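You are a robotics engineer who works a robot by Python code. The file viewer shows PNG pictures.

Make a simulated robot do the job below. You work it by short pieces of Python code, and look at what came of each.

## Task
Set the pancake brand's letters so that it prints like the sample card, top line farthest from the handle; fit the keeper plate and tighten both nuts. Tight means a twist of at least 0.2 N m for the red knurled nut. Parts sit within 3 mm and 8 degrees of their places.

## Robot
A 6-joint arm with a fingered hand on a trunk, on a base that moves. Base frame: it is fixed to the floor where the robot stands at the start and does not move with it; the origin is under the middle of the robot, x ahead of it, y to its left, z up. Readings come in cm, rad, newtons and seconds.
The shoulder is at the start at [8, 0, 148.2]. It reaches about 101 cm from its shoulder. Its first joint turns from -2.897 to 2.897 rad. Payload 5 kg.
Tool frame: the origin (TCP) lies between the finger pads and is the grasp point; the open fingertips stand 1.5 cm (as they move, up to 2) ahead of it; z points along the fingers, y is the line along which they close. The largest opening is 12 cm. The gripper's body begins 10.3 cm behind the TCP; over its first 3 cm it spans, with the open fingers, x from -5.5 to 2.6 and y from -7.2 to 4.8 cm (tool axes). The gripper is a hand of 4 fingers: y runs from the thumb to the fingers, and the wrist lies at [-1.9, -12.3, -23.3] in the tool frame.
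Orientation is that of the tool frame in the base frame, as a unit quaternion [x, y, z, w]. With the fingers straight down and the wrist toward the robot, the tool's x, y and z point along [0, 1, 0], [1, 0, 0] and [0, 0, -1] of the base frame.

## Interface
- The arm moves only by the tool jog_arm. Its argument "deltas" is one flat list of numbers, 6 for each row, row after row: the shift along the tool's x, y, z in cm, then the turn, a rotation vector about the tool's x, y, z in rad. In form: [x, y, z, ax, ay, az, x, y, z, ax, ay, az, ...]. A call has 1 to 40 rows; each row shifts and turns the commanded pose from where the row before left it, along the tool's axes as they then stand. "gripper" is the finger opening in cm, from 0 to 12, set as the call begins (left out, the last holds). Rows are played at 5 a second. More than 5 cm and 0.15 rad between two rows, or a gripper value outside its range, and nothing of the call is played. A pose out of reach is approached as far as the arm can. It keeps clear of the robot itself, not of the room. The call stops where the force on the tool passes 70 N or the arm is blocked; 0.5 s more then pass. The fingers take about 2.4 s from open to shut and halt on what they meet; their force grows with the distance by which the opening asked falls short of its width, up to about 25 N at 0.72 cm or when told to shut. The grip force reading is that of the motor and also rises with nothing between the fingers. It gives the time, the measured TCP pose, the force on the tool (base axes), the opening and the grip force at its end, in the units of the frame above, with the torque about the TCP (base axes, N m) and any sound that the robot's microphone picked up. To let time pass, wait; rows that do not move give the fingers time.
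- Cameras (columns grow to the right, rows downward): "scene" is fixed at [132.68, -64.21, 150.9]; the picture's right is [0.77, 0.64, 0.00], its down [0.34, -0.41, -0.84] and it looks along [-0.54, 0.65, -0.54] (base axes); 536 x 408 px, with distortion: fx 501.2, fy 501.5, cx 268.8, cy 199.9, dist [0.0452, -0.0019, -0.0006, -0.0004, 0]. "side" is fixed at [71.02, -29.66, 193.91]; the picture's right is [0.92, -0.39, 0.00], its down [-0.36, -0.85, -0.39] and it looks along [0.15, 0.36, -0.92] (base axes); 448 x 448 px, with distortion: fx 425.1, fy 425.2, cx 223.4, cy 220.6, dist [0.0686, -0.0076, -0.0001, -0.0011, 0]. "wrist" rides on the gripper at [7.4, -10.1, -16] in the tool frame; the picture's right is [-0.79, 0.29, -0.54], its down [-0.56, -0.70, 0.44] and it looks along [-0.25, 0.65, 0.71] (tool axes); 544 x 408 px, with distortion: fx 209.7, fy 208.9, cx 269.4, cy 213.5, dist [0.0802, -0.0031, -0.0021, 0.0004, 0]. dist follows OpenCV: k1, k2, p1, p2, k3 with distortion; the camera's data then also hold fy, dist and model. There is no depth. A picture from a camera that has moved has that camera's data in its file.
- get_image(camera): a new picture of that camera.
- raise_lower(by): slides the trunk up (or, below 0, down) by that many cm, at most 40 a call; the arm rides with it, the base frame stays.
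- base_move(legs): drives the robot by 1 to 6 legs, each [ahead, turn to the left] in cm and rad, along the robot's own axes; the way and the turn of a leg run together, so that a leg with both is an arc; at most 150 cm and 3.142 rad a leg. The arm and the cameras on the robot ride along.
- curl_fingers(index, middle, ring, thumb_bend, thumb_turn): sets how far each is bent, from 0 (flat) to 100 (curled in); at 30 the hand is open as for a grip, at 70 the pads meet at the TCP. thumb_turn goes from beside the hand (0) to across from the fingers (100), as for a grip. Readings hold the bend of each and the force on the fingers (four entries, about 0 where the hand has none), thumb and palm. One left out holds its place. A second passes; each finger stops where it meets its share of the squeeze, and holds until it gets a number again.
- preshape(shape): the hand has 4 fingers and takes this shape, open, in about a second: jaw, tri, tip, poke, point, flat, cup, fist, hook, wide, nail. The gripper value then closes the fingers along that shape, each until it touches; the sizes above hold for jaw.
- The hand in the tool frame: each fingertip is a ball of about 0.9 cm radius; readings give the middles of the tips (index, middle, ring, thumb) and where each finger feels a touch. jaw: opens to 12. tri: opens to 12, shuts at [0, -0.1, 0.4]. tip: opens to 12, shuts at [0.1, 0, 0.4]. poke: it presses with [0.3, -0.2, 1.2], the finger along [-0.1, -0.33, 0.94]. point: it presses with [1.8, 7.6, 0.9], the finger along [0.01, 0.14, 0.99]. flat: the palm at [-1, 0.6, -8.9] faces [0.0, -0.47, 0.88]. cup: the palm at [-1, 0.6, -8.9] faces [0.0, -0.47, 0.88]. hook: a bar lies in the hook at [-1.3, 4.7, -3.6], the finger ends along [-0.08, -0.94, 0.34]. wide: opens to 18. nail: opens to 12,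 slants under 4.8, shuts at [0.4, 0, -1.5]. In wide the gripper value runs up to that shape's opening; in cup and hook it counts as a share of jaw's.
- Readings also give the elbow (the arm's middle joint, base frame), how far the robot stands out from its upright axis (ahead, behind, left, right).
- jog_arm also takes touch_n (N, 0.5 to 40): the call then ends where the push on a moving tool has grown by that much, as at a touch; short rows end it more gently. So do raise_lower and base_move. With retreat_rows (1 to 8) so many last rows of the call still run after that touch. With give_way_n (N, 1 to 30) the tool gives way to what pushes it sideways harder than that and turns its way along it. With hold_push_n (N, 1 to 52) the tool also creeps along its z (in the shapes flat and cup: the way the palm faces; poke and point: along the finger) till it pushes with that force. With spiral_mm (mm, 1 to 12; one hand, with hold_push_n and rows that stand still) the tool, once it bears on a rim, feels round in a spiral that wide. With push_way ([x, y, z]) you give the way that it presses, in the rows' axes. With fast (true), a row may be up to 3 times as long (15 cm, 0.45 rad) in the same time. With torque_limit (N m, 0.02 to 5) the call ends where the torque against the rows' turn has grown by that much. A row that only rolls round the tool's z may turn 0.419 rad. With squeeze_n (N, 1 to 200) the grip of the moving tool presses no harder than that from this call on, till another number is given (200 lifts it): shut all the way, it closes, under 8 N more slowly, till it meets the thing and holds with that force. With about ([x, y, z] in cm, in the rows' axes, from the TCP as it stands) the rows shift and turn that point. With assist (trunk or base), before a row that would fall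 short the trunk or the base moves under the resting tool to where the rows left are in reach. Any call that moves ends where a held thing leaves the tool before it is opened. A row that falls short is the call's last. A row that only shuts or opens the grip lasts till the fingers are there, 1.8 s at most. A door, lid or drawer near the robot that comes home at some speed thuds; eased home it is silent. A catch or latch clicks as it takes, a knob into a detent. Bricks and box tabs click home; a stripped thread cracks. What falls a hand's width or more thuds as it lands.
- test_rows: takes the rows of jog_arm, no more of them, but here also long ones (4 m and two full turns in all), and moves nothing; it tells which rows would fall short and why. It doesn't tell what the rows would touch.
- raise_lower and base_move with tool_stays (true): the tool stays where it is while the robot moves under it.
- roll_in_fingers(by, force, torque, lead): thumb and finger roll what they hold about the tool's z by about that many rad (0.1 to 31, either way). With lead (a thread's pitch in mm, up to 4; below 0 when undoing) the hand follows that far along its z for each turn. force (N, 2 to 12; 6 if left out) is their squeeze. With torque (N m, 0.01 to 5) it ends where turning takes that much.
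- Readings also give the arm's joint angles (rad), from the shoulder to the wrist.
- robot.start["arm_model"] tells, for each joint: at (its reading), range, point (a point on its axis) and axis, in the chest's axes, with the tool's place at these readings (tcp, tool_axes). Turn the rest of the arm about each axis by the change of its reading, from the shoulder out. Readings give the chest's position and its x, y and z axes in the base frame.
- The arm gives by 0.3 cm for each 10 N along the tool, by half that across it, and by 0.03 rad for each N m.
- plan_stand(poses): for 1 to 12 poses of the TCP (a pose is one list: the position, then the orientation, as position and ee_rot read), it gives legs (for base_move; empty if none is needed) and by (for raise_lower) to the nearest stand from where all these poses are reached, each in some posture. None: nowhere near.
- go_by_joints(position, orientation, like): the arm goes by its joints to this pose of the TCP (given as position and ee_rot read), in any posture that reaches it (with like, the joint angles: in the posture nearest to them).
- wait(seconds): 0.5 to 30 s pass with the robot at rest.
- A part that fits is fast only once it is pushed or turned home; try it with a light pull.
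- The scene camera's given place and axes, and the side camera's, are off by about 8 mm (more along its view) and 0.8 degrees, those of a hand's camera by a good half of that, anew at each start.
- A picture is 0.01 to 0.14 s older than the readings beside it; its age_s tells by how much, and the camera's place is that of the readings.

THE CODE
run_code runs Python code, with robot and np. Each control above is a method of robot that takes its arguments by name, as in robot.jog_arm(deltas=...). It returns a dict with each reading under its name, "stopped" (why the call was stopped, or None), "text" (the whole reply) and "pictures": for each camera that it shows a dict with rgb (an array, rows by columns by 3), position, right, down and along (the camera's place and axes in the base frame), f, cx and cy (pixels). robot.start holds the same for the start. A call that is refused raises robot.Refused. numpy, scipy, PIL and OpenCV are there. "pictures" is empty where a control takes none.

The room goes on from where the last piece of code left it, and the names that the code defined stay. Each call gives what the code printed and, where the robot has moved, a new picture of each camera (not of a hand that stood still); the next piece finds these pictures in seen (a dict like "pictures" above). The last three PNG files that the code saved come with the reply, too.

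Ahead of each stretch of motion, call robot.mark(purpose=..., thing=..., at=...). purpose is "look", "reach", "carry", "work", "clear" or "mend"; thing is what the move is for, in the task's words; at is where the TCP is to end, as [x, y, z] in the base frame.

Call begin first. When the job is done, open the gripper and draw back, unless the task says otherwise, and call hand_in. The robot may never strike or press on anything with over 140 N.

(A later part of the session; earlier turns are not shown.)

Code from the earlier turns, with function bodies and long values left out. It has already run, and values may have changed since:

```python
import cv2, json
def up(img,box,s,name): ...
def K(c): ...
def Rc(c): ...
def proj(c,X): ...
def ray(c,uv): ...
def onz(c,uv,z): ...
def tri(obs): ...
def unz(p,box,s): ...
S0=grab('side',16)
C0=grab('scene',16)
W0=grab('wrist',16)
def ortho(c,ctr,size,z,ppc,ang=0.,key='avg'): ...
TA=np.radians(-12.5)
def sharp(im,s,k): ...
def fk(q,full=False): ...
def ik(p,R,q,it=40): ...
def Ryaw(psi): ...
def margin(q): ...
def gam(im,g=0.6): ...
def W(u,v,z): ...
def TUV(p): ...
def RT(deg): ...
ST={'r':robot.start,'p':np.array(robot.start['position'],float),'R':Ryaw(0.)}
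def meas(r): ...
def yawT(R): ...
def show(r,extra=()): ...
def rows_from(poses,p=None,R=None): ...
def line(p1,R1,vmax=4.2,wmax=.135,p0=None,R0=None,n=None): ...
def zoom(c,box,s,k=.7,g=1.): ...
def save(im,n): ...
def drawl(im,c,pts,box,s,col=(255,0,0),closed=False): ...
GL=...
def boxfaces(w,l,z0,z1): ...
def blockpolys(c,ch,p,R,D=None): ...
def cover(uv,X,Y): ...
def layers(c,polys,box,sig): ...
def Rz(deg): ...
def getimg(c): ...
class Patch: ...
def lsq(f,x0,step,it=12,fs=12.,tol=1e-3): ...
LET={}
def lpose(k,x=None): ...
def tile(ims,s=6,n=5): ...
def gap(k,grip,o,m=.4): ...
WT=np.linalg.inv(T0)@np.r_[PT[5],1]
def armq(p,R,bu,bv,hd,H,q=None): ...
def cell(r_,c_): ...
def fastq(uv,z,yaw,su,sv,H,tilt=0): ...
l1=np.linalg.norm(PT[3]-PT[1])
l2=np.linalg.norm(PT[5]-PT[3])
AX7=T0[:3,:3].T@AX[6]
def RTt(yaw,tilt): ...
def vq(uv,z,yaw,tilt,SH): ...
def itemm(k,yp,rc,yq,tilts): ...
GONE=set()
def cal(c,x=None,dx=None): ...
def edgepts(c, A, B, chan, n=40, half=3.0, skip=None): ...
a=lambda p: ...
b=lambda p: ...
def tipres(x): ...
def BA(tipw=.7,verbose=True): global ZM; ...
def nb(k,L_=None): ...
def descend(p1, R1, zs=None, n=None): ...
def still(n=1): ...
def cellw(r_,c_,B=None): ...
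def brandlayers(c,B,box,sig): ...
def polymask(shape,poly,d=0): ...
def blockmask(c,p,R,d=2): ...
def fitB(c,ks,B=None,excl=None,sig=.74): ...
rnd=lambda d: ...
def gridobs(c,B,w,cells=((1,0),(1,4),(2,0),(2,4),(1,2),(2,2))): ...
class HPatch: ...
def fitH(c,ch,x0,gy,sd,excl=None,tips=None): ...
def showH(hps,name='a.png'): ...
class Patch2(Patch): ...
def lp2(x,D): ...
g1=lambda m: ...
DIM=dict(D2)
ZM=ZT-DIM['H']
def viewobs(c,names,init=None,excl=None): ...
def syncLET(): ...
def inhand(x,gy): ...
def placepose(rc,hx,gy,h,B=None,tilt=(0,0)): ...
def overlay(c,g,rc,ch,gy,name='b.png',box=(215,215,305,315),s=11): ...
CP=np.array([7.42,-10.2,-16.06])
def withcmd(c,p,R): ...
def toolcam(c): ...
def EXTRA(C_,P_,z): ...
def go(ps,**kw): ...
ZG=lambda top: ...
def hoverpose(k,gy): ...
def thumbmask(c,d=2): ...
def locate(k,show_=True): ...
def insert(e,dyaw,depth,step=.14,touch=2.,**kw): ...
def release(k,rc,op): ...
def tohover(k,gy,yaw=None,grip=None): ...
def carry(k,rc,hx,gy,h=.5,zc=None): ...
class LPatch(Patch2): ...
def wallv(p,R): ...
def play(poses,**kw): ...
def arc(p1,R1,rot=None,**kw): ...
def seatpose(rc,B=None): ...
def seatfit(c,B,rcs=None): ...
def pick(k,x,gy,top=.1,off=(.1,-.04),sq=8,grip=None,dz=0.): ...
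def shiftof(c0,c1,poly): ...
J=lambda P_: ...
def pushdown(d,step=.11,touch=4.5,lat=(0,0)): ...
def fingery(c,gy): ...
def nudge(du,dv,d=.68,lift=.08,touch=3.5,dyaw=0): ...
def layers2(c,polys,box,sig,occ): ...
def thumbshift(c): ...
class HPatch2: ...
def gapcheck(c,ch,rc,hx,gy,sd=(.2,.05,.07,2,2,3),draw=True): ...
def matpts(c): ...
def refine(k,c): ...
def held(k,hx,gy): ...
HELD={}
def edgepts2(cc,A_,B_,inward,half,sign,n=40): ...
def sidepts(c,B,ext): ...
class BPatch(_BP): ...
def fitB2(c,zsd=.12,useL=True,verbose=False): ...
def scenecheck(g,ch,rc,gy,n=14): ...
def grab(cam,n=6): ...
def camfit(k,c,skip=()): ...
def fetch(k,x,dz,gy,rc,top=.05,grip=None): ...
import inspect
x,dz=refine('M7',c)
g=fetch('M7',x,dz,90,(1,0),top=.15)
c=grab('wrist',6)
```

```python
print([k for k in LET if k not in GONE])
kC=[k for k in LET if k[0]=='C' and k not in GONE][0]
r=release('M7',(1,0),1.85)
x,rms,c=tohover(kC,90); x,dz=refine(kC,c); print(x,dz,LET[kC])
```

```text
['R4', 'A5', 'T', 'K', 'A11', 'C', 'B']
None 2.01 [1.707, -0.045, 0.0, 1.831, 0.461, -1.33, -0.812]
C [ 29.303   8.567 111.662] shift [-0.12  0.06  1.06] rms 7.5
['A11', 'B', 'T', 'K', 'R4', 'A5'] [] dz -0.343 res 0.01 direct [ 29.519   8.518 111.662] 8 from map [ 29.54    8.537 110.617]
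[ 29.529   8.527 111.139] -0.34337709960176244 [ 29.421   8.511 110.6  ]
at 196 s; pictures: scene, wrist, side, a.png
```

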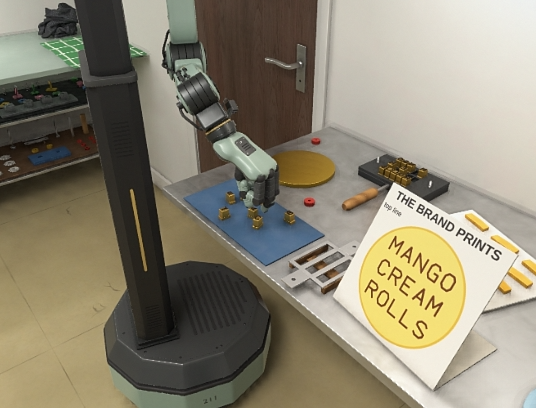

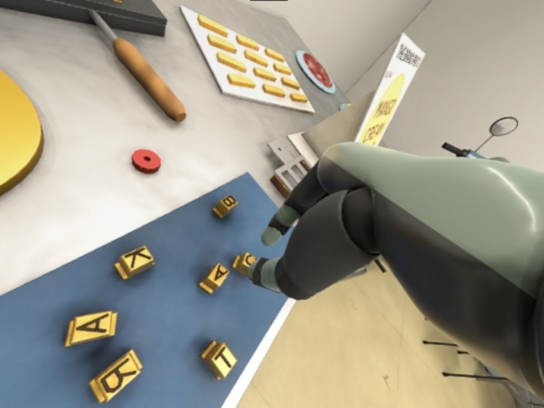

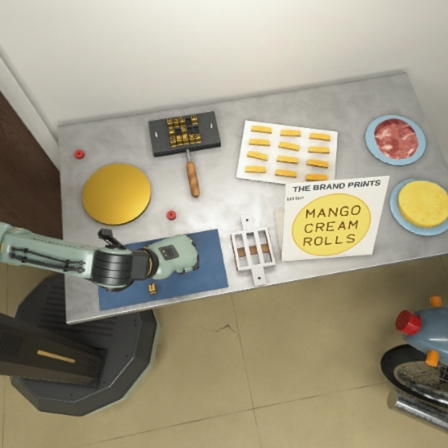

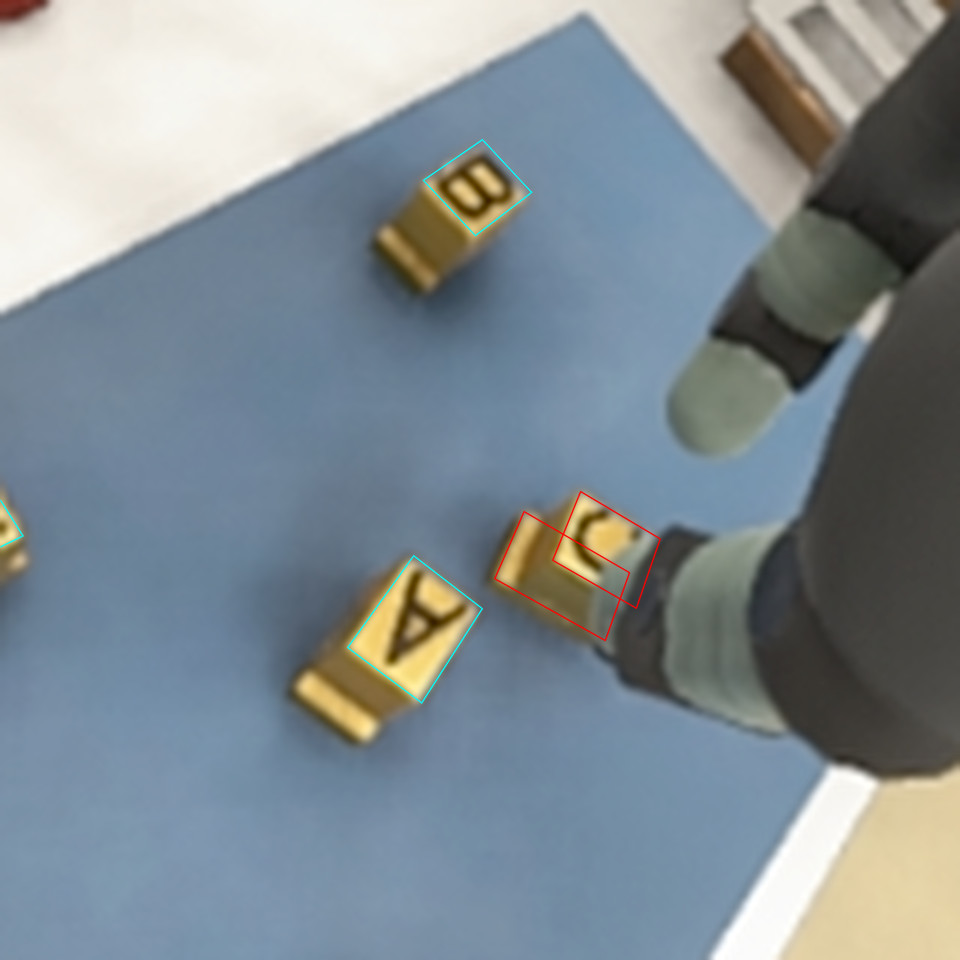

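```python
print(GL['C'],GL['E'],GL['G'],DIM)
ims=[];lab=[]
cands=[('now',c)]+[(k,globals()[k]) for k in ['W1','W2','W3','Wa','Wb','Wc','Wd','We','Wf','Wg','Wh','Wi','Wj','Wk','Wl','Wm','WK1','WK2','WK3','WG2']]+[('H'+k,v) for k,v in HELD.items()]
P0=W(LET['C'][0],LET['C'][1],ZM+DIM['H'])
for n,cx_ in cands:
    try: cc=cal(cx_)
    except Exception as e: continue
    d=P0-cc['position']; 
    if d@cc['along']<0: continue
    q=proj(cc,P0)[0]
    if np.linalg.norm(d)<32 and 10<q[0]<534 and 10<q[1]<398:
        im=ortho(cc,P0,(5,5),P0[2],50,np.radians(TA if abs(TA)>1 else np.degrees(TA))); im=np.ascontiguousarray(im); cv2.putText(im,n,(3,16),0,.6,(255,0,0),2); ims.append(im)
print(len(ims),TA)
while len(ims)%6: ims.append(np.zeros_like(ims[0]))
save(np.vstack([np.hstack(ims[i:i+6]) for i in range(0,len(ims),6)]),'a.png')
```

```text
[[(1, 0.6), (0.45, 1), (-0.45, 1), (-1, 0.45), (-1, -0.45), (-0.45, -1), (0.45, -1), (1, -0.6)]] [[(1, 1), (-1, 1), (-1, -1), (1, -1)], [(-1, 0), (0.5, 0)]] [[(1, 0.65), (0.5, 1), (-0.5, 1), (-1, 0.55), (-1, -0.55), (-0.5, -1), (0.5, -1), (1, -0.65), (1, -0.1), (0.1, -0.1)]] {'w': np.float64(1.4064648315479253), 'l': np.float64(1.7474091677128984), 'H': np.float64(2.2096686812688873), 'wf': np.float64(1.4218656751672762), 'lf': np.float64(2.401891718737837), 'hf': np.float64(0.5336294519395088), 'gw': np.float64(0.4658193266235508), 'gl': np.float64(0.6379830024883876), 'gs': np.float64(0.21762311876166507), 'gh': np.float64(0.1486766002212354)}
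15 -0.2181661564992912
at 196 s; pictures: a.png
```

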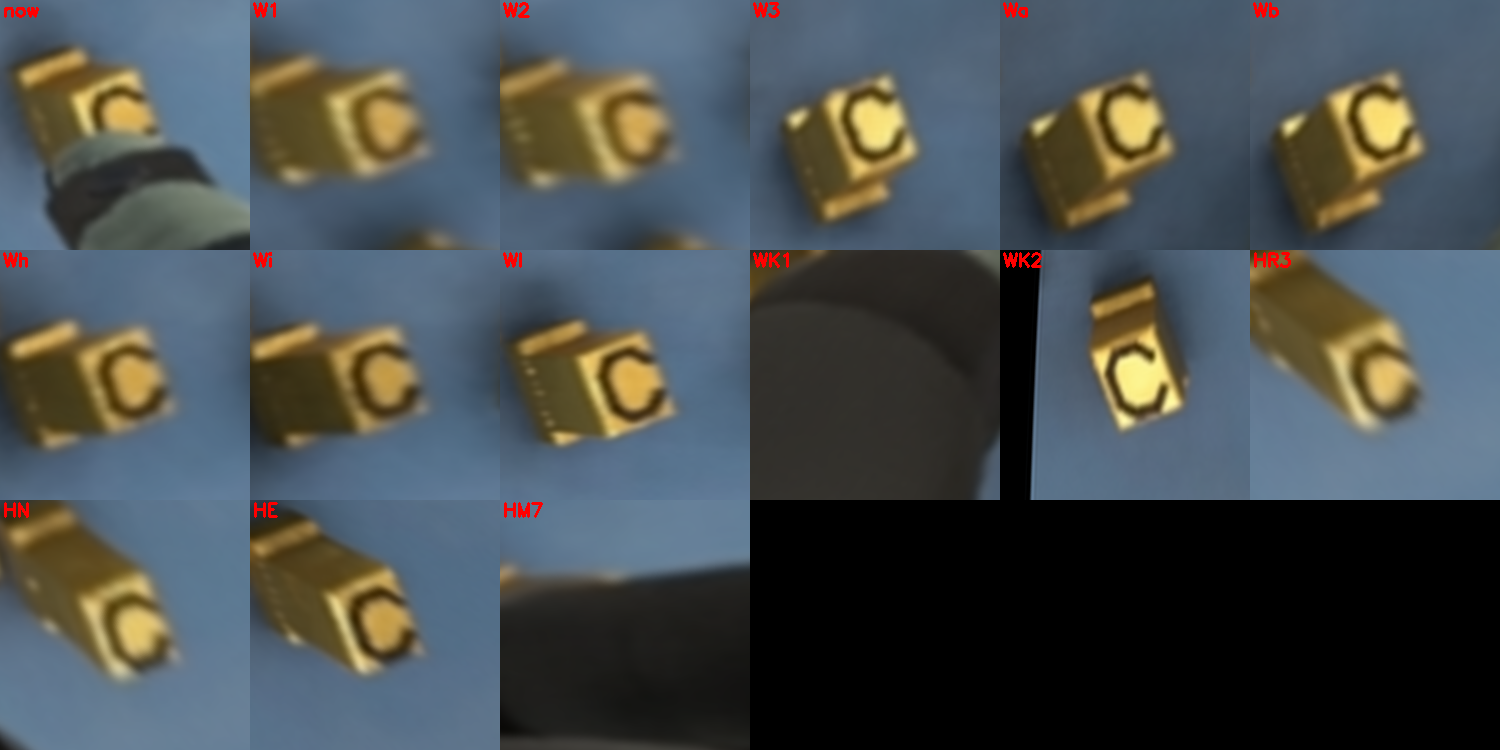

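```python
print(robot.start['arm_model']); print(ST['r']['text']); print(TUV(np.array([0,0,0.])), WT, CP)
print(robot.start['text'][:1500])
```

```text
{'at': [0.76899, 0.51958, 0.0, 1.8867, 0.45466, -1.8778, -0.51156], 'range': [[-2.86234, 2.86234], [-1.15192, 2.16421], [0.0, 0.0], [0.03491, 2.56563], [-2.86234, 2.86234], [-2.00713, 2.00713], [-3.00197, 3.00197]], 'point': [[7.99, 0.02, 10.51], [7.99, 0.02, 0.01], [12.35, -4.2, -10.59], [24.93, -16.38, -33.41], [32.24, -23.45, -27.93], [43.38, -34.23, -10.79], [47.59, -34.23, -16.38]], 'axis': [[0.0001, -0.0001, -1.0], [-0.6954, -0.7186, 0.0], [0.0, 0.0, 0.0], [-0.6954, -0.7186, 0.0], [0.482, -0.4664, 0.7417], [-0.3908, -0.8721, -0.2945], [0.6019, 0.0, -0.7986]], 'slides': [False, False, False, False, False, False, False], 'tcp': [55.67, -32.29, -34.09], 'tool_axes': [[-0.0001, 1.0, -0.0001], [1.0, 0.0001, 0.0001], [0.0001, -0.0001, -1.0]]}
time_s: 196.0
position: [72.56, 4.18, 92.36]
ee_rot: [0.657, 0.754, 0.0, 0.001]
ft_force: [-0.5, 0.0, -0.2]
moment: [0.03, 0.0, -0.01]
opening: 2.01
grasp_force: 0.0
shape: tip
bend: [63.0, 93.0, 95.0, 63.0, 100.0]
finger forces: [0.0, 0.1, 0.1, 0.1, 0.1, 0.0]
fingertips: [[0.19, 1.8, 0.53], [-1.17, -0.44, -5.61], [-3.26, -0.79, -6.58], [0.04, -1.86, 0.35]]
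joint angles: [1.707, -0.045, 0.0, 1.831, 0.461, -1.33, -0.812]
elbow: [33.62, 21.76, 112.2]
joints allow a turn about the tool's z of: [2.269, -1.396]
trunk travel left (down, up): [-81.0, 3.0]
robot x, y, heading: [28.23, 16.34, 1.038]
stands out: [29.6, 29.6, 33.8, 50.9]
chest position: [28.3, 16.24, 153.0]
chest axes: [[0.5067, 0.8621, 0.0], [-0.8621, 0.5067, 0.0], [0.0, 0.0, 1.0]]
stops so far: 1, the hardest at 92 N
[-40.702 -11.379   0.   ] [ -1.941 -12.288 -23.301   1.   ] [  7.42 -10.2  -16.06]
time_s: 0.0
position: [55.61, -32.29, 114.14]
ee_rot: [0.707, 0.707, 0.0, 0.0]
ft_force: [-0.7, 0.4, -0.8]
moment: [0.0, 0.0, -0.02]
opening: 11.96
grasp_force: 0.1
shape: jaw
bend: [30.0, 30.0, 30.0, 30.0, 97.0]
finger forces: [0.1, 0.0, 0.0, 0.0, 0.0, 0.1]
fingertips: [[0.77, 6.81, 0.34], [-1.42, 6.9, 0.44], [-3.6, 6.91, 0.1], [0.05, -6.87, 0.26]]
joint angles: [0.77, 0.52, 0.0, 1.887, 0.454, -1.878, -0.511]
elbow: [24.61, -16.5, 115.06]
trunk travel left (down, up): [-76.1, 7.9]
robot x, y, heading: [0.09, 0.32, 0.002]
stands out: [64.9, 29.6, 33.8, 39.6]
chest position: [-0.02, 0.02, 148.15]
chest axes: [[1.0, 0.0, -0.0001], [0.0, 1.0, 0.0001], [0.0001, -0.0001, 1.0]]
at 196 s; pictures: none, as the robot has not moved
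```

```python
Sx=grab('side',10); Cx=grab('scene',10)
save(np.hstack([zoom(Sx,(215,165,315,295),7),zoom(Cx,(275,180,405,310),7)]),'a.png')
ims=[]
for n in ['WK1','WK2','WK3']:
    cc=cal(globals()[n]); print(n,TUV(cc['position']))
    ims.append(ortho(cc,W(50,10,88.25),(22,26),88.25,26,TA))
save(np.hstack(ims),'b.png')
save(np.hstack([cv2.resize(globals()[n]['rgb'],None,fx=1.1,fy=1.1) for n in ['WK1','WK2','WK3']]),'c.png')
```

```text
WK1 [ 43.746  18.582 108.035]
WK2 [ 30.34   16.77  108.035]
WK3 [ 25.713  14.692 108.035]
at 196 s; pictures: a.png, b.png, c.png
```

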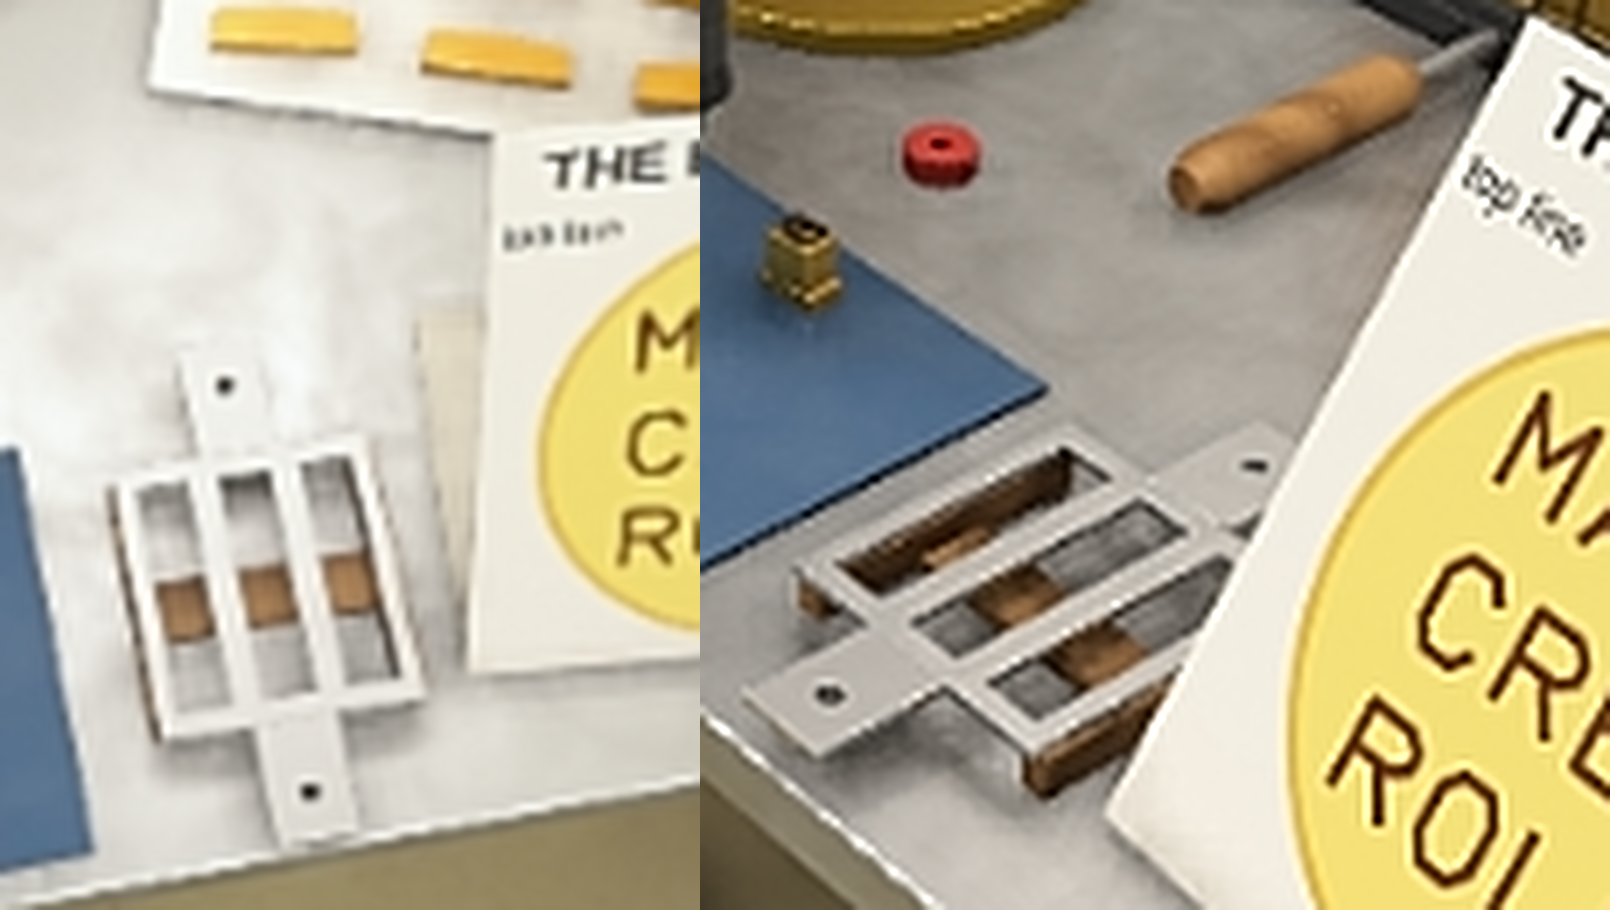

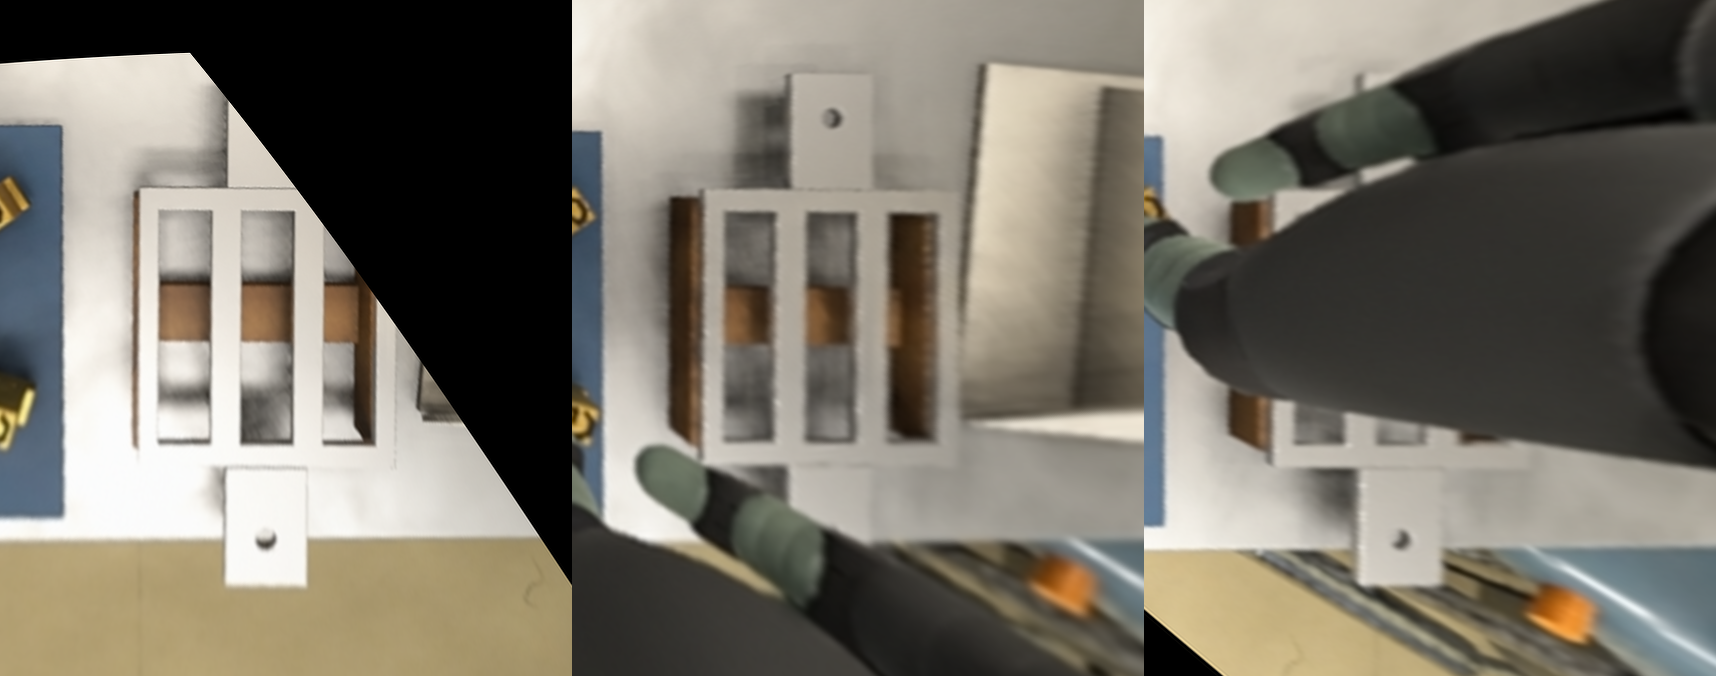

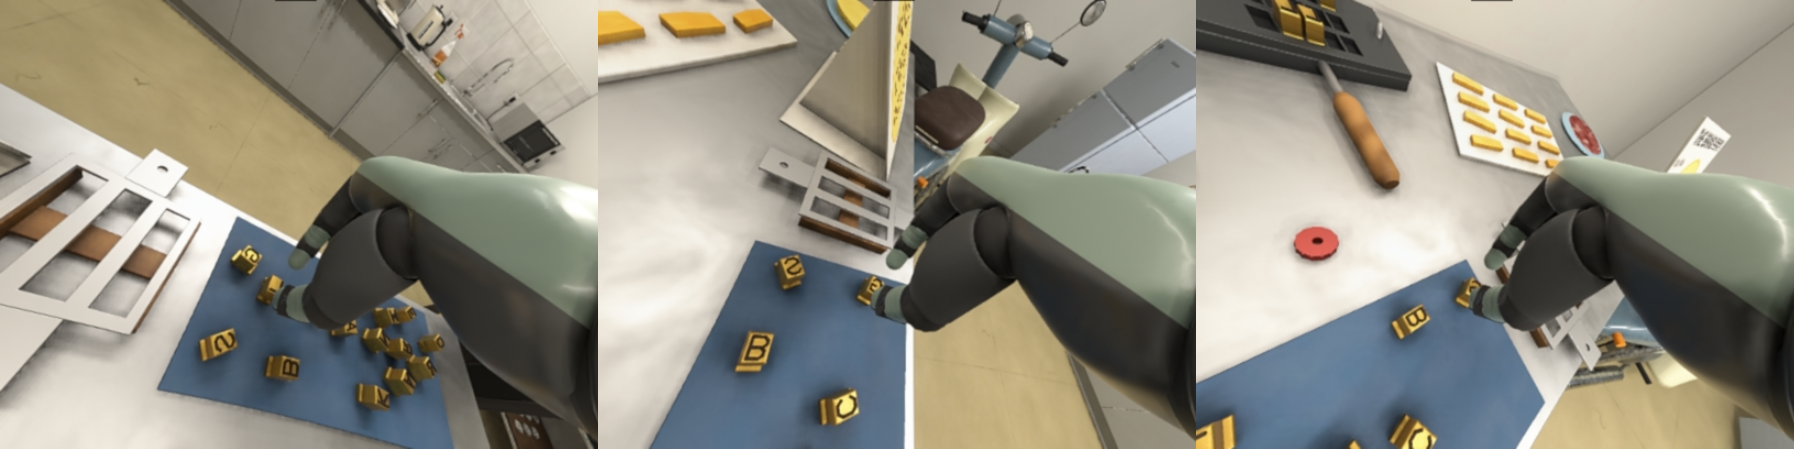

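```python
cs,cd=cal(Cx),cal(Sx)
def px(zx,zy,box,s): return ((zx+.5)/s-.5+box[0],(zy+.5)/s-.5+box[1])
bl_s=px(467,672,(215,165),7); tl_s=px(495,125,(215,165),7)
bl_c=px(1106-700,825,(275,180),7); tl_c=px(1528-700,14,(275,180),7)
for n,a_,b_ in(('BL',bl_s,bl_c),('TL',tl_s,tl_c),('TR',(388.5,176),(522,256)),('BR',(375,258),(434,392))):
    o=tri([(cd,a_),(cs,b_)]) if 'obs' in inspect.signature(tri).parameters else None
    print(n,o if o is None else (TUV(o[0] if isinstance(o,tuple) else o),o))
print(l1,l2,AX7)
```

```text
BL (array([55.752,  5.834, 86.456]), (array([97.894, -4.071, 86.456]), [array([-0.1,  0.4]), array([ 0.6, -0.2])]))
TL (array([ 56.897,  17.799, 107.531]), (array([101.601,   7.363, 107.531]), [array([-0.4,  0.8]), array([ 1.1, -0.5])]))
TR (array([ 81.03 ,  15.659, 106.916]), (array([124.698,   0.05 , 106.916]), [array([ 0.5, -0.9]), array([-1.6,  0.7])]))
BR (array([79.937,  2.212, 87.372]), (array([120.721, -12.842,  87.372]), [array([ 0.4, -1.1]), array([-1.9,  0.7])]))
40.90012224920605 34.21533866557512 [0.    0.602 0.799]
at 196 s; pictures: none, as the robot has not moved
```

```python
CB=np.array([55.75,5.83,86.5]); CTp=np.array([56.9,17.8,107.5]); CU=np.array([24.1,-2.4,0])
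cardpts=np.array([CB+(CTp-CB)*a_+CU*b_ for a_ in np.linspace(0,1,12) for b_ in np.linspace(0,1,12)]); cardW=np.array([W(*p_) for p_ in cardpts])
def segd(A,B,P_):
    d=B-A; t=np.clip((P_-A)@d/(d@d),0,1); return np.linalg.norm(P_-A-t[:,None]*d,axis=1).min()
poses2=[('Cplace',cell(1,4),90.4,180),('A5',LET['A5'][:2],89,144),('A11',LET['A11'][:2],89,192.6),('A11h',LET['A11'][:2],94,192.6),('R4',LET['R4'][:2],89,173),('R4h',LET['R4'][:2],94,173),('03',cell(0,3),90.4,90),('11',cell(1,1),90.4,90),
 ('kpick',(48.9,10.5),88.4,0),('kpickh',(46,12),94,0),('kplace',(36.45,49.3),89.5,90),('n1',(28.95,24.24),87.3,110),('n2',(5.45,48.27),87.3,115),('sR',(44.7,49.3),90,90),('sL',(28.2,49.3),90,100)]
def evalst(su,sv,H,ps=poses2,verb=False):
    SH=W(su,sv,H)[None]; m=[];cl=[];ez=[]
    for n,uv,z,yaw in ps:
        mm,el=vq(uv,z,yaw,0,SH); el=el[0]+SH[0]; w=W(*uv,z)+RT(yaw)@WT[:3]
        d=min(segd(el,w,cardW),segd(SH[0],el,cardW)); m.append(mm[0]); cl.append(d if n[:2]!='kp' or n=='kplace' else max(d,11)); ez.append(el[2])
        if verb: print(n,round(mm[0],2),'card',round(d,1),'elbow',TUV(el).round(1))
    return min(m),min(cl),min(ez),ps[int(np.argmin(m))][0]
res=[]
for su in range(25,61,5):
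    for sv in range(-24,-5,3):
        for H in (136,140,144,148,153):
            res.append((su,sv,H)+evalst(su,sv,H))
res.sort(key=lambda r_:-r_[3])
for r_ in res[:25]: print(r_[:3],np.round(r_[3:6],2),r_[6])
```

```text
(40, -6, 153) [  0.17  14.27 112.86] kpickh
(35, -6, 153) [  0.16  16.03 112.84] A11h
(40, -9, 153) [  0.12  14.29 113.45] Cplace
(35, -9, 153) [  0.07  15.94 113.46] Cplace
(40, -12, 148) [  0.05  13.4  107.58] kpickh
(40, -9, 148) [  0.05  13.39 108.19] kpickh
(40, -6, 148) [  0.05  13.32 107.96] kpickh
(35, -6, 148) [  0.04  15.33 107.93] A11h
(45, -9, 153) [  0.03  12.52 113.17] kpickh
(45, -12, 153) [  0.03  12.78 112.6 ] Cplace
(35, -9, 148) [  0.02  15.17 108.2 ] A11h
(30, -6, 153) [  0.02  17.57 112.93] A11h
(35, -12, 148) [  0.02  15.09 107.58] A11h
(45, -6, 153) [  0.01  12.36 113.01] kpickh
(30, -9, 153) [  0.01  17.42 113.19] Cplace
(40, -12, 153) [ -0.    14.4  112.76] Cplace
(40, -15, 148) [ -0.01  13.5  107.22] Cplace
(40, -15, 144) [ -0.05  12.91 103.13] kpickh
(35, -12, 153) [ -0.05  15.95 112.77] Cplace
(40, -12, 144) [ -0.05  12.92 103.37] kpickh
(50, -12, 153) [ -0.05  11.18 112.28] kpickh
(40, -18, 144) [ -0.05  13.   103.1 ] Cplace
(35, -15, 148) [ -0.05  15.09 107.22] Cplace
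(40, -9, 144) [ -0.06  12.29 103.87] kpickh
(45, -15, 148) [ -0.06  11.81 107.16] kpickh
at 196 s; pictures: none, as the robot has not moved
```

```python
res=[]
for su in range(30,47,2):
    for sv in range(-10,5,2):
        for H in (150,153,155.5):
            res.append((su,sv,H)+evalst(su,sv,H))
res.sort(key=lambda r_:-r_[3])
for r_ in res[:8]: print(r_[:3],np.round(r_[3:6],2),r_[6])
print([ (r_[:3],round(r_[3],2)) for r_ in res if r_[2]==153][:8])
evalst(37,-5,153,verb=True)
save(np.hstack([cv2.resize(W0['rgb'],None,fx=1.5,fy=1.5),cv2.resize(C0['rgb'],None,fx=1.5,fy=1.5)]),'a.png')
save(cv2.resize(S0['rgb'],None,fx=2,fy=2),'b.png')
print(TUV(W0['position']))
```

```text
(36, 4, 155.5) [  0.32  16.91 114.6 ] Cplace
(36, 2, 155.5) [  0.32  16.68 114.6 ] A11h
(38, -2, 155.5) [  0.3   15.64 114.77] kpickh
(36, 0, 155.5) [  0.3   16.5  114.64] A11h
(38, 0, 155.5) [  0.3   15.76 114.64] kpickh
(36, -2, 155.5) [  0.28  16.35 114.77] A11h
(38, 2, 155.5) [  0.28  15.92 114.6 ] kpickh
(36, 2, 153) [  0.26  16.29 112.1 ] A11h
[((36, 2, 153), np.float64(0.26)), ((36, 4, 153), np.float64(0.26)), ((38, -4, 153), np.float64(0.25)), ((38, -2, 153), np.float64(0.25)), ((38, 0, 153), np.float64(0.24)), ((36, 0, 153), np.float64(0.24)), ((38, -6, 153), np.float64(0.23)), ((38, 2, 153), np.float64(0.22))]
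Cplace 0.26 card 17.3 elbow [ 43.2  17.6 119.5]
A5 1.16 card 29.5 elbow [ 47.7 -20.7 116.8]
A11 0.35 card 20.4 elbow [ 36.7 -19.7 114.8]
A11h 0.23 card 22.1 elbow [ 36.7 -19.7 114.8]
R4 0.86 card 28.4 elbow [ 44.8 -20.5 115.9]
R4h 0.74 card 29.6 elbow [ 44.8 -20.6 116. ]
03 0.77 card 19.2 elbow [ 37.7   5.  113.3]
11 0.89 card 21.0 elbow [ 36.9   1.7 112.7]
kpick 0.55 card 22.6 elbow [ 37.6 -25.2 117.4]
kpickh 0.29 card 26.3 elbow [ 41.  -23.4 116.7]
kplace 0.82 card 19.9 elbow [ 37.3   2.8 112.9]
n1 1.18 card 22.6 elbow [ 38.7 -20.4 115.1]
n2 0.47 card 30.2 elbow [ 29.3   8.5 115.2]
sR 0.79 card 15.4 elbow [ 39.    3.7 113.1]
sL 0.81 card 23.0 elbow [ 36.    3.5 113. ]
[  8.974 -25.881 130.19 ]
at 196 s; pictures: a.png, b.png
```

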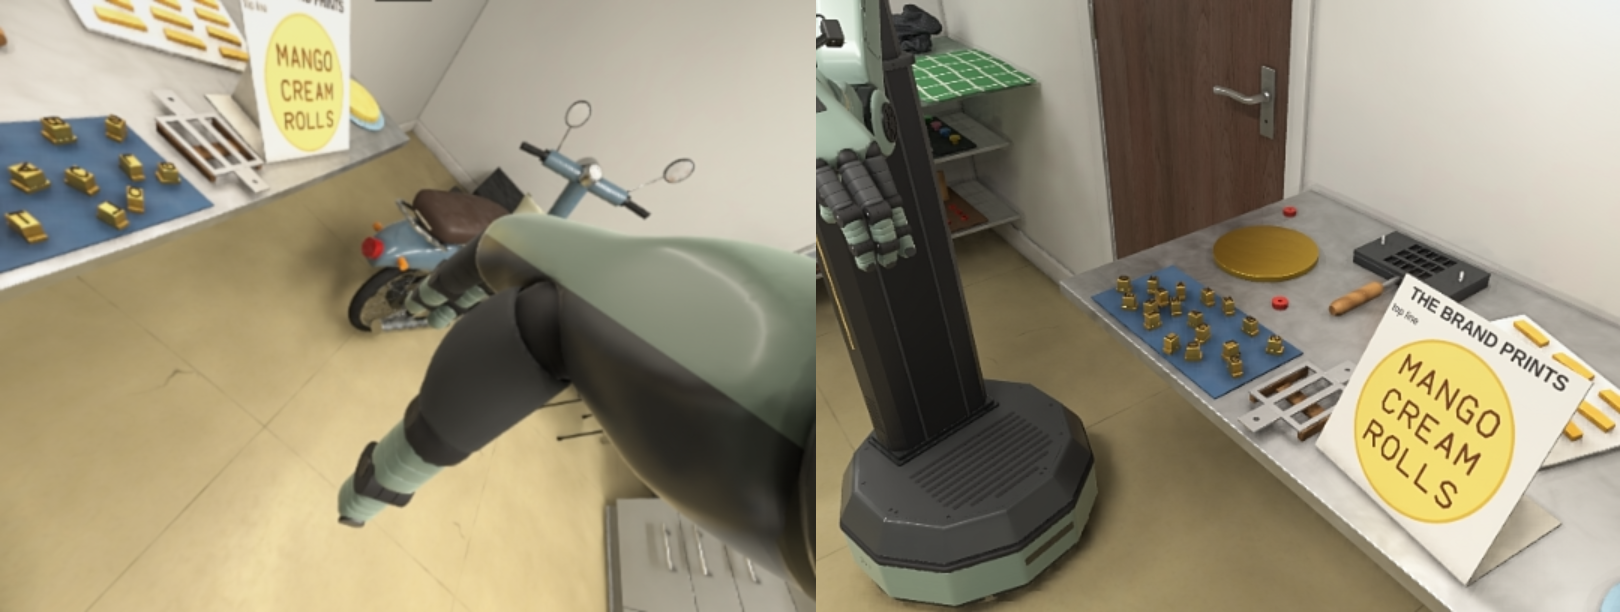

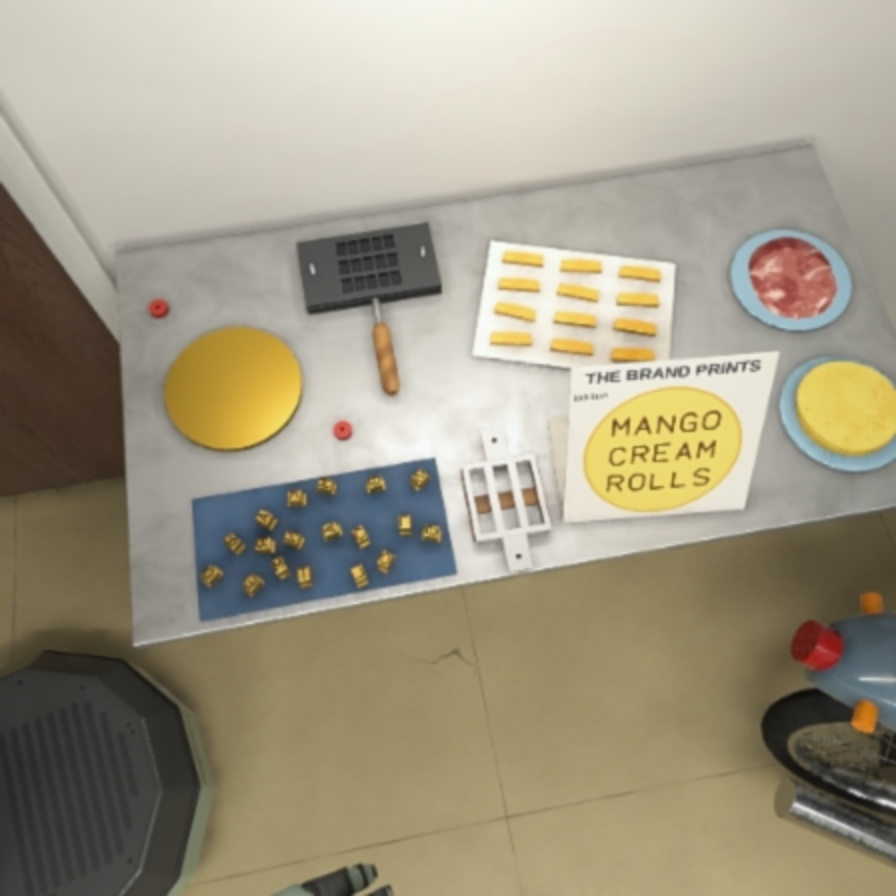

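```python
print([ (TUV(onz(cd,np.array(q_,float),z_)[0]).round(0)) for q_,z_ in (((381,355),25),((388,398),22),((397,320),62))])
def cold(el,su,sv,h):
    t=TUV(el); c_,s_=np.cos(np.radians(h)),np.sin(np.radians(h)); d=t[:2]-[su,sv]; x=d@[c_,s_]+8; y=d@[-s_,c_]
    return np.hypot(max(x+10,-24-x,0),max(abs(y)-9,0))
def coltab(su,sv,h):
    c_,s_=np.cos(np.radians(h)),np.sin(np.radians(h)); return max(sv+(x-8)*s_+y*c_ for x in(-10,-24) for y in(-12,12))
def evalst2(su,sv,h,H,ps,verb=False):
    SH=W(su,sv,H)[None]; out=[]
    for n,uv,z,yaw in ps:
        mm,el=vq(uv,z,yaw,0,SH); el=el[0]+SH[0]; w=W(*uv,z)+RT(yaw)@WT[:3]
        d=min(segd(el,w,cardW),segd(SH[0],el,cardW)); dc=cold(el,su,sv,h); out.append(min(mm[0],(dc-9)/15,(d-11)/10))
        if verb: print(n,round(mm[0],2),'card',round(d,1),'col',round(dc,1),'elbow',TUV(el).round(1))
    return np.array(out)
alt=[('Cpick',LET['C'][:2],89,201),('Cpickh',LET['C'][:2],93,201),('Cplace0',cell(1,4),90.4,0)]+poses2[1:]
for name,ps in (('now',poses2),('later',alt)):
    res=[]
    for su in range(33,54,4):
        for sv in range(-20,-3,3):
            for h in (30,45,60,75,90,110):
                if coltab(su,sv,h)>-4: continue
                for H in (144,149,153,155.5):
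                    o=evalst2(su,sv,h,H,ps); res.append((su,sv,h,H,round(o.min(),2),ps[o.argmin()][0]))
    res.sort(key=lambda r_:-r_[4]); print(name); [print(r_) for r_ in res[:8]]
```

```text
[array([ 96., -19.,  25.]), array([ 94., -34.,  22.]), array([ 90., -12.,  62.])]
now
(41, -8, 30, 153, np.float64(0.14), 'kpickh')
(41, -8, 45, 153, np.float64(0.14), 'kpick')
(37, -8, 30, 153, np.float64(0.13), 'Cplace')
(37, -8, 30, 149, np.float64(0.11), 'A11h')
(41, -8, 30, 155.5, np.float64(0.1), 'Cplace')
(41, -8, 45, 155.5, np.float64(0.1), 'Cplace')
(37, -11, 30, 149, np.float64(0.09), 'A11h')
(41, -5, 45, 153, np.float64(0.09), 'A11')
later
(41, -8, 30, 155.5, np.float64(0.2), 'kpickh')
(41, -11, 30, 153, np.float64(0.15), 'kpickh')
(41, -8, 30, 153, np.float64(0.14), 'kpickh')
(37, -8, 30, 155.5, np.float64(0.13), 'Cpickh')
(37, -11, 30, 155.5, np.float64(0.12), 'Cpickh')
(41, -11, 45, 153, np.float64(0.12), 'kpick')
(41, -11, 30, 155.5, np.float64(0.11), 'n2')
(41, -11, 45, 155.5, np.float64(0.11), 'n2')
at 196 s; pictures: none, as the robot has not moved
```

```python
LET['C'][2]=(LET['C'][2]+180)%360 if LET['C'][2]<200 else LET['C'][2]
V_=viewobs(cal(c),['C'],LET,thumbmask(c)); print('C refit',V_['C'][0],V_['C'][1])
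def basepose(r=None):
    r=r or ST['r']; x_,y_,h_=r['robot x, y, heading']; return np.r_[TUV(np.array([x_,y_,0]))[:2],np.degrees(h_-TA)]
def roll(b,legs,n=12):
    out=[np.array(b,float)]
    for s_,t_ in legs:
        for i in range(n):
            u_,v_,h_=out[-1]; hm=np.radians(h_)+t_/n/2; ds=s_/n*np.sinc(t_/n/2/np.pi); out.append(np.array([u_+ds*np.cos(hm),v_+ds*np.sin(hm),h_+np.degrees(t_/n)]))
    return np.array(out)
def colclear(b,hw=13):
    c_,s_=np.cos(np.radians(b[2])),np.sin(np.radians(b[2])); P_=np.array([[b[0]+x*c_-y*s_,b[1]+x*s_+y*c_] for x in np.linspace(-24,-10,8) for y in(-hw,hw)]+[[b[0]+x*c_-y*s_,b[1]+x*s_+y*c_] for x in(-24,-10) for y in np.linspace(-hw,hw,9)])
    return np.hypot(np.maximum(-P_[:,0],0),np.maximum(-P_[:,1],0)).min()
B2=np.array([34.4,-13.1,40.]); b0=basepose(); print(b0)
def planlegs(b0,R1=17,h1=-28):
    t1=np.radians(h1-b0[2]); l1_=[-R1*abs(t1),t1]; b1=roll(b0,[l1_])[-1]; return [l1_]+plan2(b1)
def plan2(b1):
    h1,h2=np.radians(b1[2]),np.radians(B2[2]); s_,R2=np.linalg.solve([[np.cos(h1),np.sin(h2)-np.sin(h1)],[np.sin(h1),np.cos(h1)-np.cos(h2)]],B2[:2]-b1[:2]); return [[s_,0.],[R2*(h2-h1),h2-h1]]
legs=planlegs(b0); path=roll(b0,legs); print(np.round(legs,2),path[-1],'col clear',min(colclear(b) for b in path), path[12])
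SHp=np.array([W(b[0]+8*np.cos(np.radians(b[2])),b[1]+8*np.sin(np.radians(b[2])),153) for b in path])
res=[]
for pu in (20,25,30,35):
  for pv in (14,20,26,32):
    for yw in (40,55,70,85,100):
        mm,el=vq((pu,pv),97,yw,0,SHp); dc=min(cold(e_+s_,*TUV(s_)[:2],b[2]) for e_,s_,b in zip(el,SHp,path)); res.append((pu,pv,yw,round(mm.min(),2),round(dc,1)))
res.sort(key=lambda r_:-min(r_[3],(r_[4]-9)/15)); print(res[:12])
```

```text
C refit [ 29.282   8.558 290.71 ] 6.423286294942795
[-16.678  10.684  71.973]
[[-29.66  -1.74]
 [ 39.02   0.  ]
 [ 43.5    1.19]] [ 34.4 -13.1  40. ] col clear 7.231745729323479 [-40.824   0.934 -28.   ]
[(20, 32, 70, np.float64(0.46), np.float64(17.0)), (20, 32, 55, np.float64(0.38), np.float64(15.5)), (25, 32, 55, np.float64(0.38), np.float64(17.5)), (20, 26, 70, np.float64(0.36), np.float64(17.2)), (25, 26, 55, np.float64(0.36), np.float64(18.0)), (25, 26, 70, np.float64(0.36), np.float64(17.8)), (30, 20, 55, np.float64(0.33), np.float64(17.2)), (20, 32, 85, np.float64(0.31), np.float64(17.9)), (20, 26, 55, np.float64(0.3), np.float64(15.3)), (25, 20, 55, np.float64(0.29), np.float64(17.9)), (25, 20, 70, np.float64(0.29), np.float64(17.5)), (30, 14, 55, np.float64(0.29), np.float64(16.1))]
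at 196 s; pictures: none, as the robot has not moved
```

```python
xC=np.array([29.53,8.527,290.7])
hx=pick('C',xC,-90,top=.15,dz=dz); t0=ST['r']['touch']; hx=held('C',hx,-90); HX=hx.copy(); T0C=t0
p1=W(27,24,97); R1=RT(60)
robot.mark(purpose='carry',thing='letter C',at=(cellw(1,4)+[0,0,1.6]).tolist())
r=go(arc(p1,R1,up=2.6,down=0,zc=97,rot=np.array([0,0,np.radians(60-yawT(ST['R']))]))); GONE.add('C')
print(r['stopped'],r['opening'],r['finger forces'],r['touch'])
```

```text
z read-cmd 0.35 open 1.25 ff [6.9, 0.0, 0.0, 0.0, 7.1, 0.0] tips [0.17, 1.32, 0.49] [0.03, -1.51, 0.28] touch [[0.14, 0.72, 0.32], None, None, [0.05, -0.69, 0.31]] None
planned z 0.55 seen z 0.54 map shift [0.085 0.   ]
held [ 0.098 -0.097  0.559  1.214  1.235 -1.091] 11.7
None 1.13 [6.6, 0.0, 0.0, 0.0, 6.8, 0.0] [[0.24, 0.67, 0.57], None, None, [0.12, -0.72, 0.4]]
at 202 s; pictures: scene, wrist, side
```

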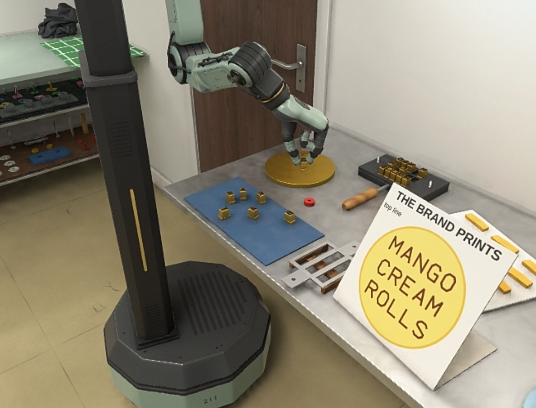

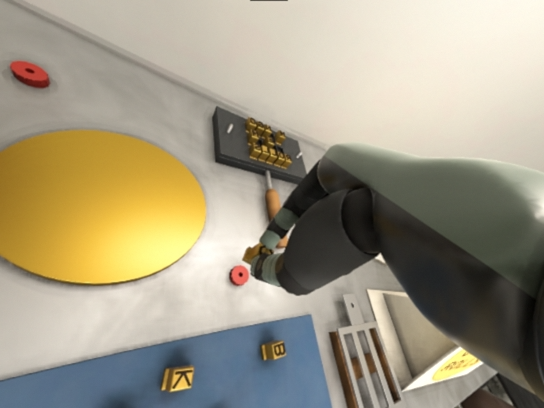

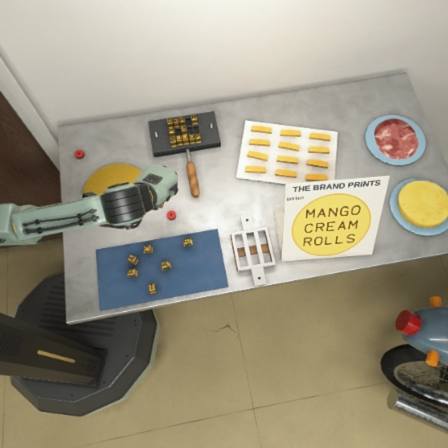

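```python
WP1=grab('wrist',8); SP1=grab('side',12); CP1=grab('scene',12)
robot.mark(purpose='carry',thing='letter C',at=(cellw(1,4)+[0,0,1.6]).tolist())
b0=basepose(); legs=planlegs(b0)
r=robot.base_move(legs=[[float(a_),float(b_)] for a_,b_ in legs[:1]],tool_stays=True); ST['r']=r; ST['p'],ST['R']=meas(r)
b1=basepose(); print(r['stopped'],b1,TUV(ST['p']),yawT(ST['R']),r['opening'],r['finger forces'],r['time_s'])
legs2=plan2(b1); pth=roll(b1,legs2); print(np.round(legs2,2),min(colclear(b) for b in pth))
if r['stopped'] is None and min(colclear(b) for b in pth)>5 and legs2[0][0]>0 and legs2[1][0]>10 and np.linalg.norm(TUV(ST['p'])-[27,24,97])<3:
    r=robot.base_move(legs=[[float(a_),float(b_)] for a_,b_ in legs2],tool_stays=True); ST['r']=r; ST['p'],ST['R']=meas(r)
    print(r['text']); print(basepose(),TUV(ST['p']),yawT(ST['R']))
```

```text
None [-40.579   0.448 -27.206] [26.641 24.906 97.35 ] 60.556238121651646 0.99 [6.2, 0.1, 0.0, 0.0, 6.2, 0.0] 216.0
[[39.42  0.  ]
 [42.57  1.17]] 6.994124121593089
time_s: 234.1
position: [73.1, 20.94, 97.32]
ee_rot: [0.354, 0.935, -0.002, 0.002]
ft_force: [-0.4, 0.1, -1.0]
moment: [-0.01, 0.01, 0.03]
opening: 1.12
grasp_force: 8.4
shape: tip
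bend: [66.0, 100.0, 100.0, 66.0, 100.0]
finger forces: [6.7, 0.0, 0.0, 0.1, 6.6, 0.1]
fingertips: [[0.23, 1.3, 0.56], [-1.15, -0.34, -6.95], [-3.32, -0.43, -7.77], [0.17, -1.41, 0.34]]
touch: [[0.19, 0.69, 0.59], -, -, [0.03, -0.72, 0.43]]
joint angles: [-1.592, -0.223, 0.0, 2.149, -0.607, -1.667, 1.091]
elbow: [82.62, -18.66, 112.46]
trunk travel left (down, up): [-81.0, 3.0]
robot x, y, heading: [72.79, -17.72, 0.489]
stands out: [29.6, 29.6, 38.6, 33.8]
chest position: [73.02, -17.7, 153.11]
chest axes: [[0.8831, 0.4692, -0.0001], [-0.4692, 0.8831, -0.0001], [0.0001, 0.0001, 1.0]]
stops so far: 1, the hardest at 92 N
cut short: leg 2
[ 34.198 -12.925  40.518] [26.133 24.886 97.32 ] 61.02536019071408
at 234 s; pictures: scene, wrist, side
```

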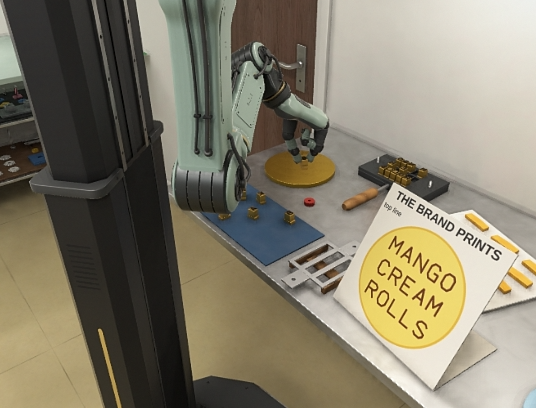

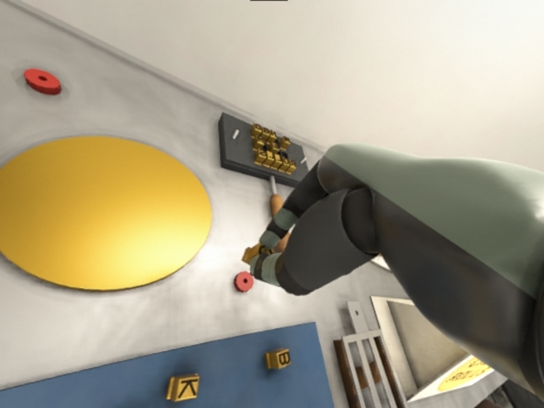

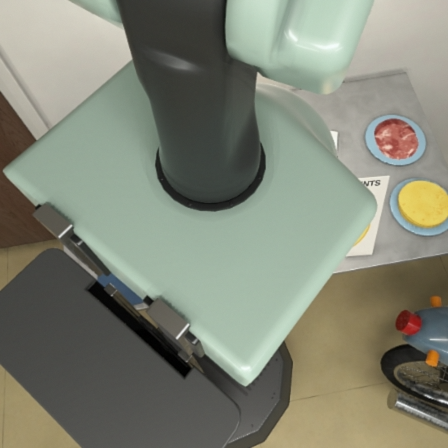

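```python
print(r['stopped'],r.get('cut short'))
WP2=grab('wrist',8)
def redc(c,P_):
    cc=cal(c); q=proj(cc,P_)[0]; im=c['avg']; x0,y0=int(max(0,q[0]-30)),int(max(0,q[1]-30)); sub=im[y0:y0+60,x0:x0+60]; m=np.clip((sub[...,0]-1.0*sub[...,1]-30)/40,0,1)*(sub[...,1]<1.25*sub[...,2]+12)
    from scipy.ndimage import binary_fill_holes
    m=np.maximum(m,binary_fill_holes(m>.5)*1.); Y,X=np.mgrid[:sub.shape[0],:sub.shape[1]]; return np.array([(m*X).sum()/m.sum()+x0,(m*Y).sum()/m.sum()+y0])
for nm,cx_ in(('before',WP1),('after',WP2)):
    cc=cal(cx_); print(nm,TUV(cx_['cmd'][0]))
    for P_ in (W(28.95,24.24,87),W(5.45,48.27,87)):
        print('  nut',TUV(onz(cc,redc(cx_,P_),86.98)[0]))
    V_=viewobs(cc,['K','B'],LET,thumbmask(cx_)); print('  ',{k:(v[0]-LET[k]).round(2) for k,v in V_.items()},[round(v[1],1) for v in V_.values()])
save(np.hstack([ortho(cal(cx_),W(36.45,49.3,88.775),(26,18),88.775,30,TA) for cx_ in(WP1,WP2)]),'a.png')
```

```text
None leg 2
before [27. 24. 97.]
  nut [28.984 24.118 86.98 ]
  nut [ 5.741 47.785 86.98 ]
   {'K': array([ 0.01, -0.04,  0.92]), 'B': array([-0.13, -0.07, -0.46])} [np.float64(18.7), np.float64(8.0)]
after [26.133 24.886 97.32 ]
  nut [28.934 24.27  86.98 ]
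  nut [ 5.38  48.165 86.98 ]
   {'K': array([-0.11, -0.01,  0.99]), 'B': array([-0.07, -0.03,  0.66])} [np.float64(16.8), np.float64(7.8)]
at 234 s; pictures: a.png
```

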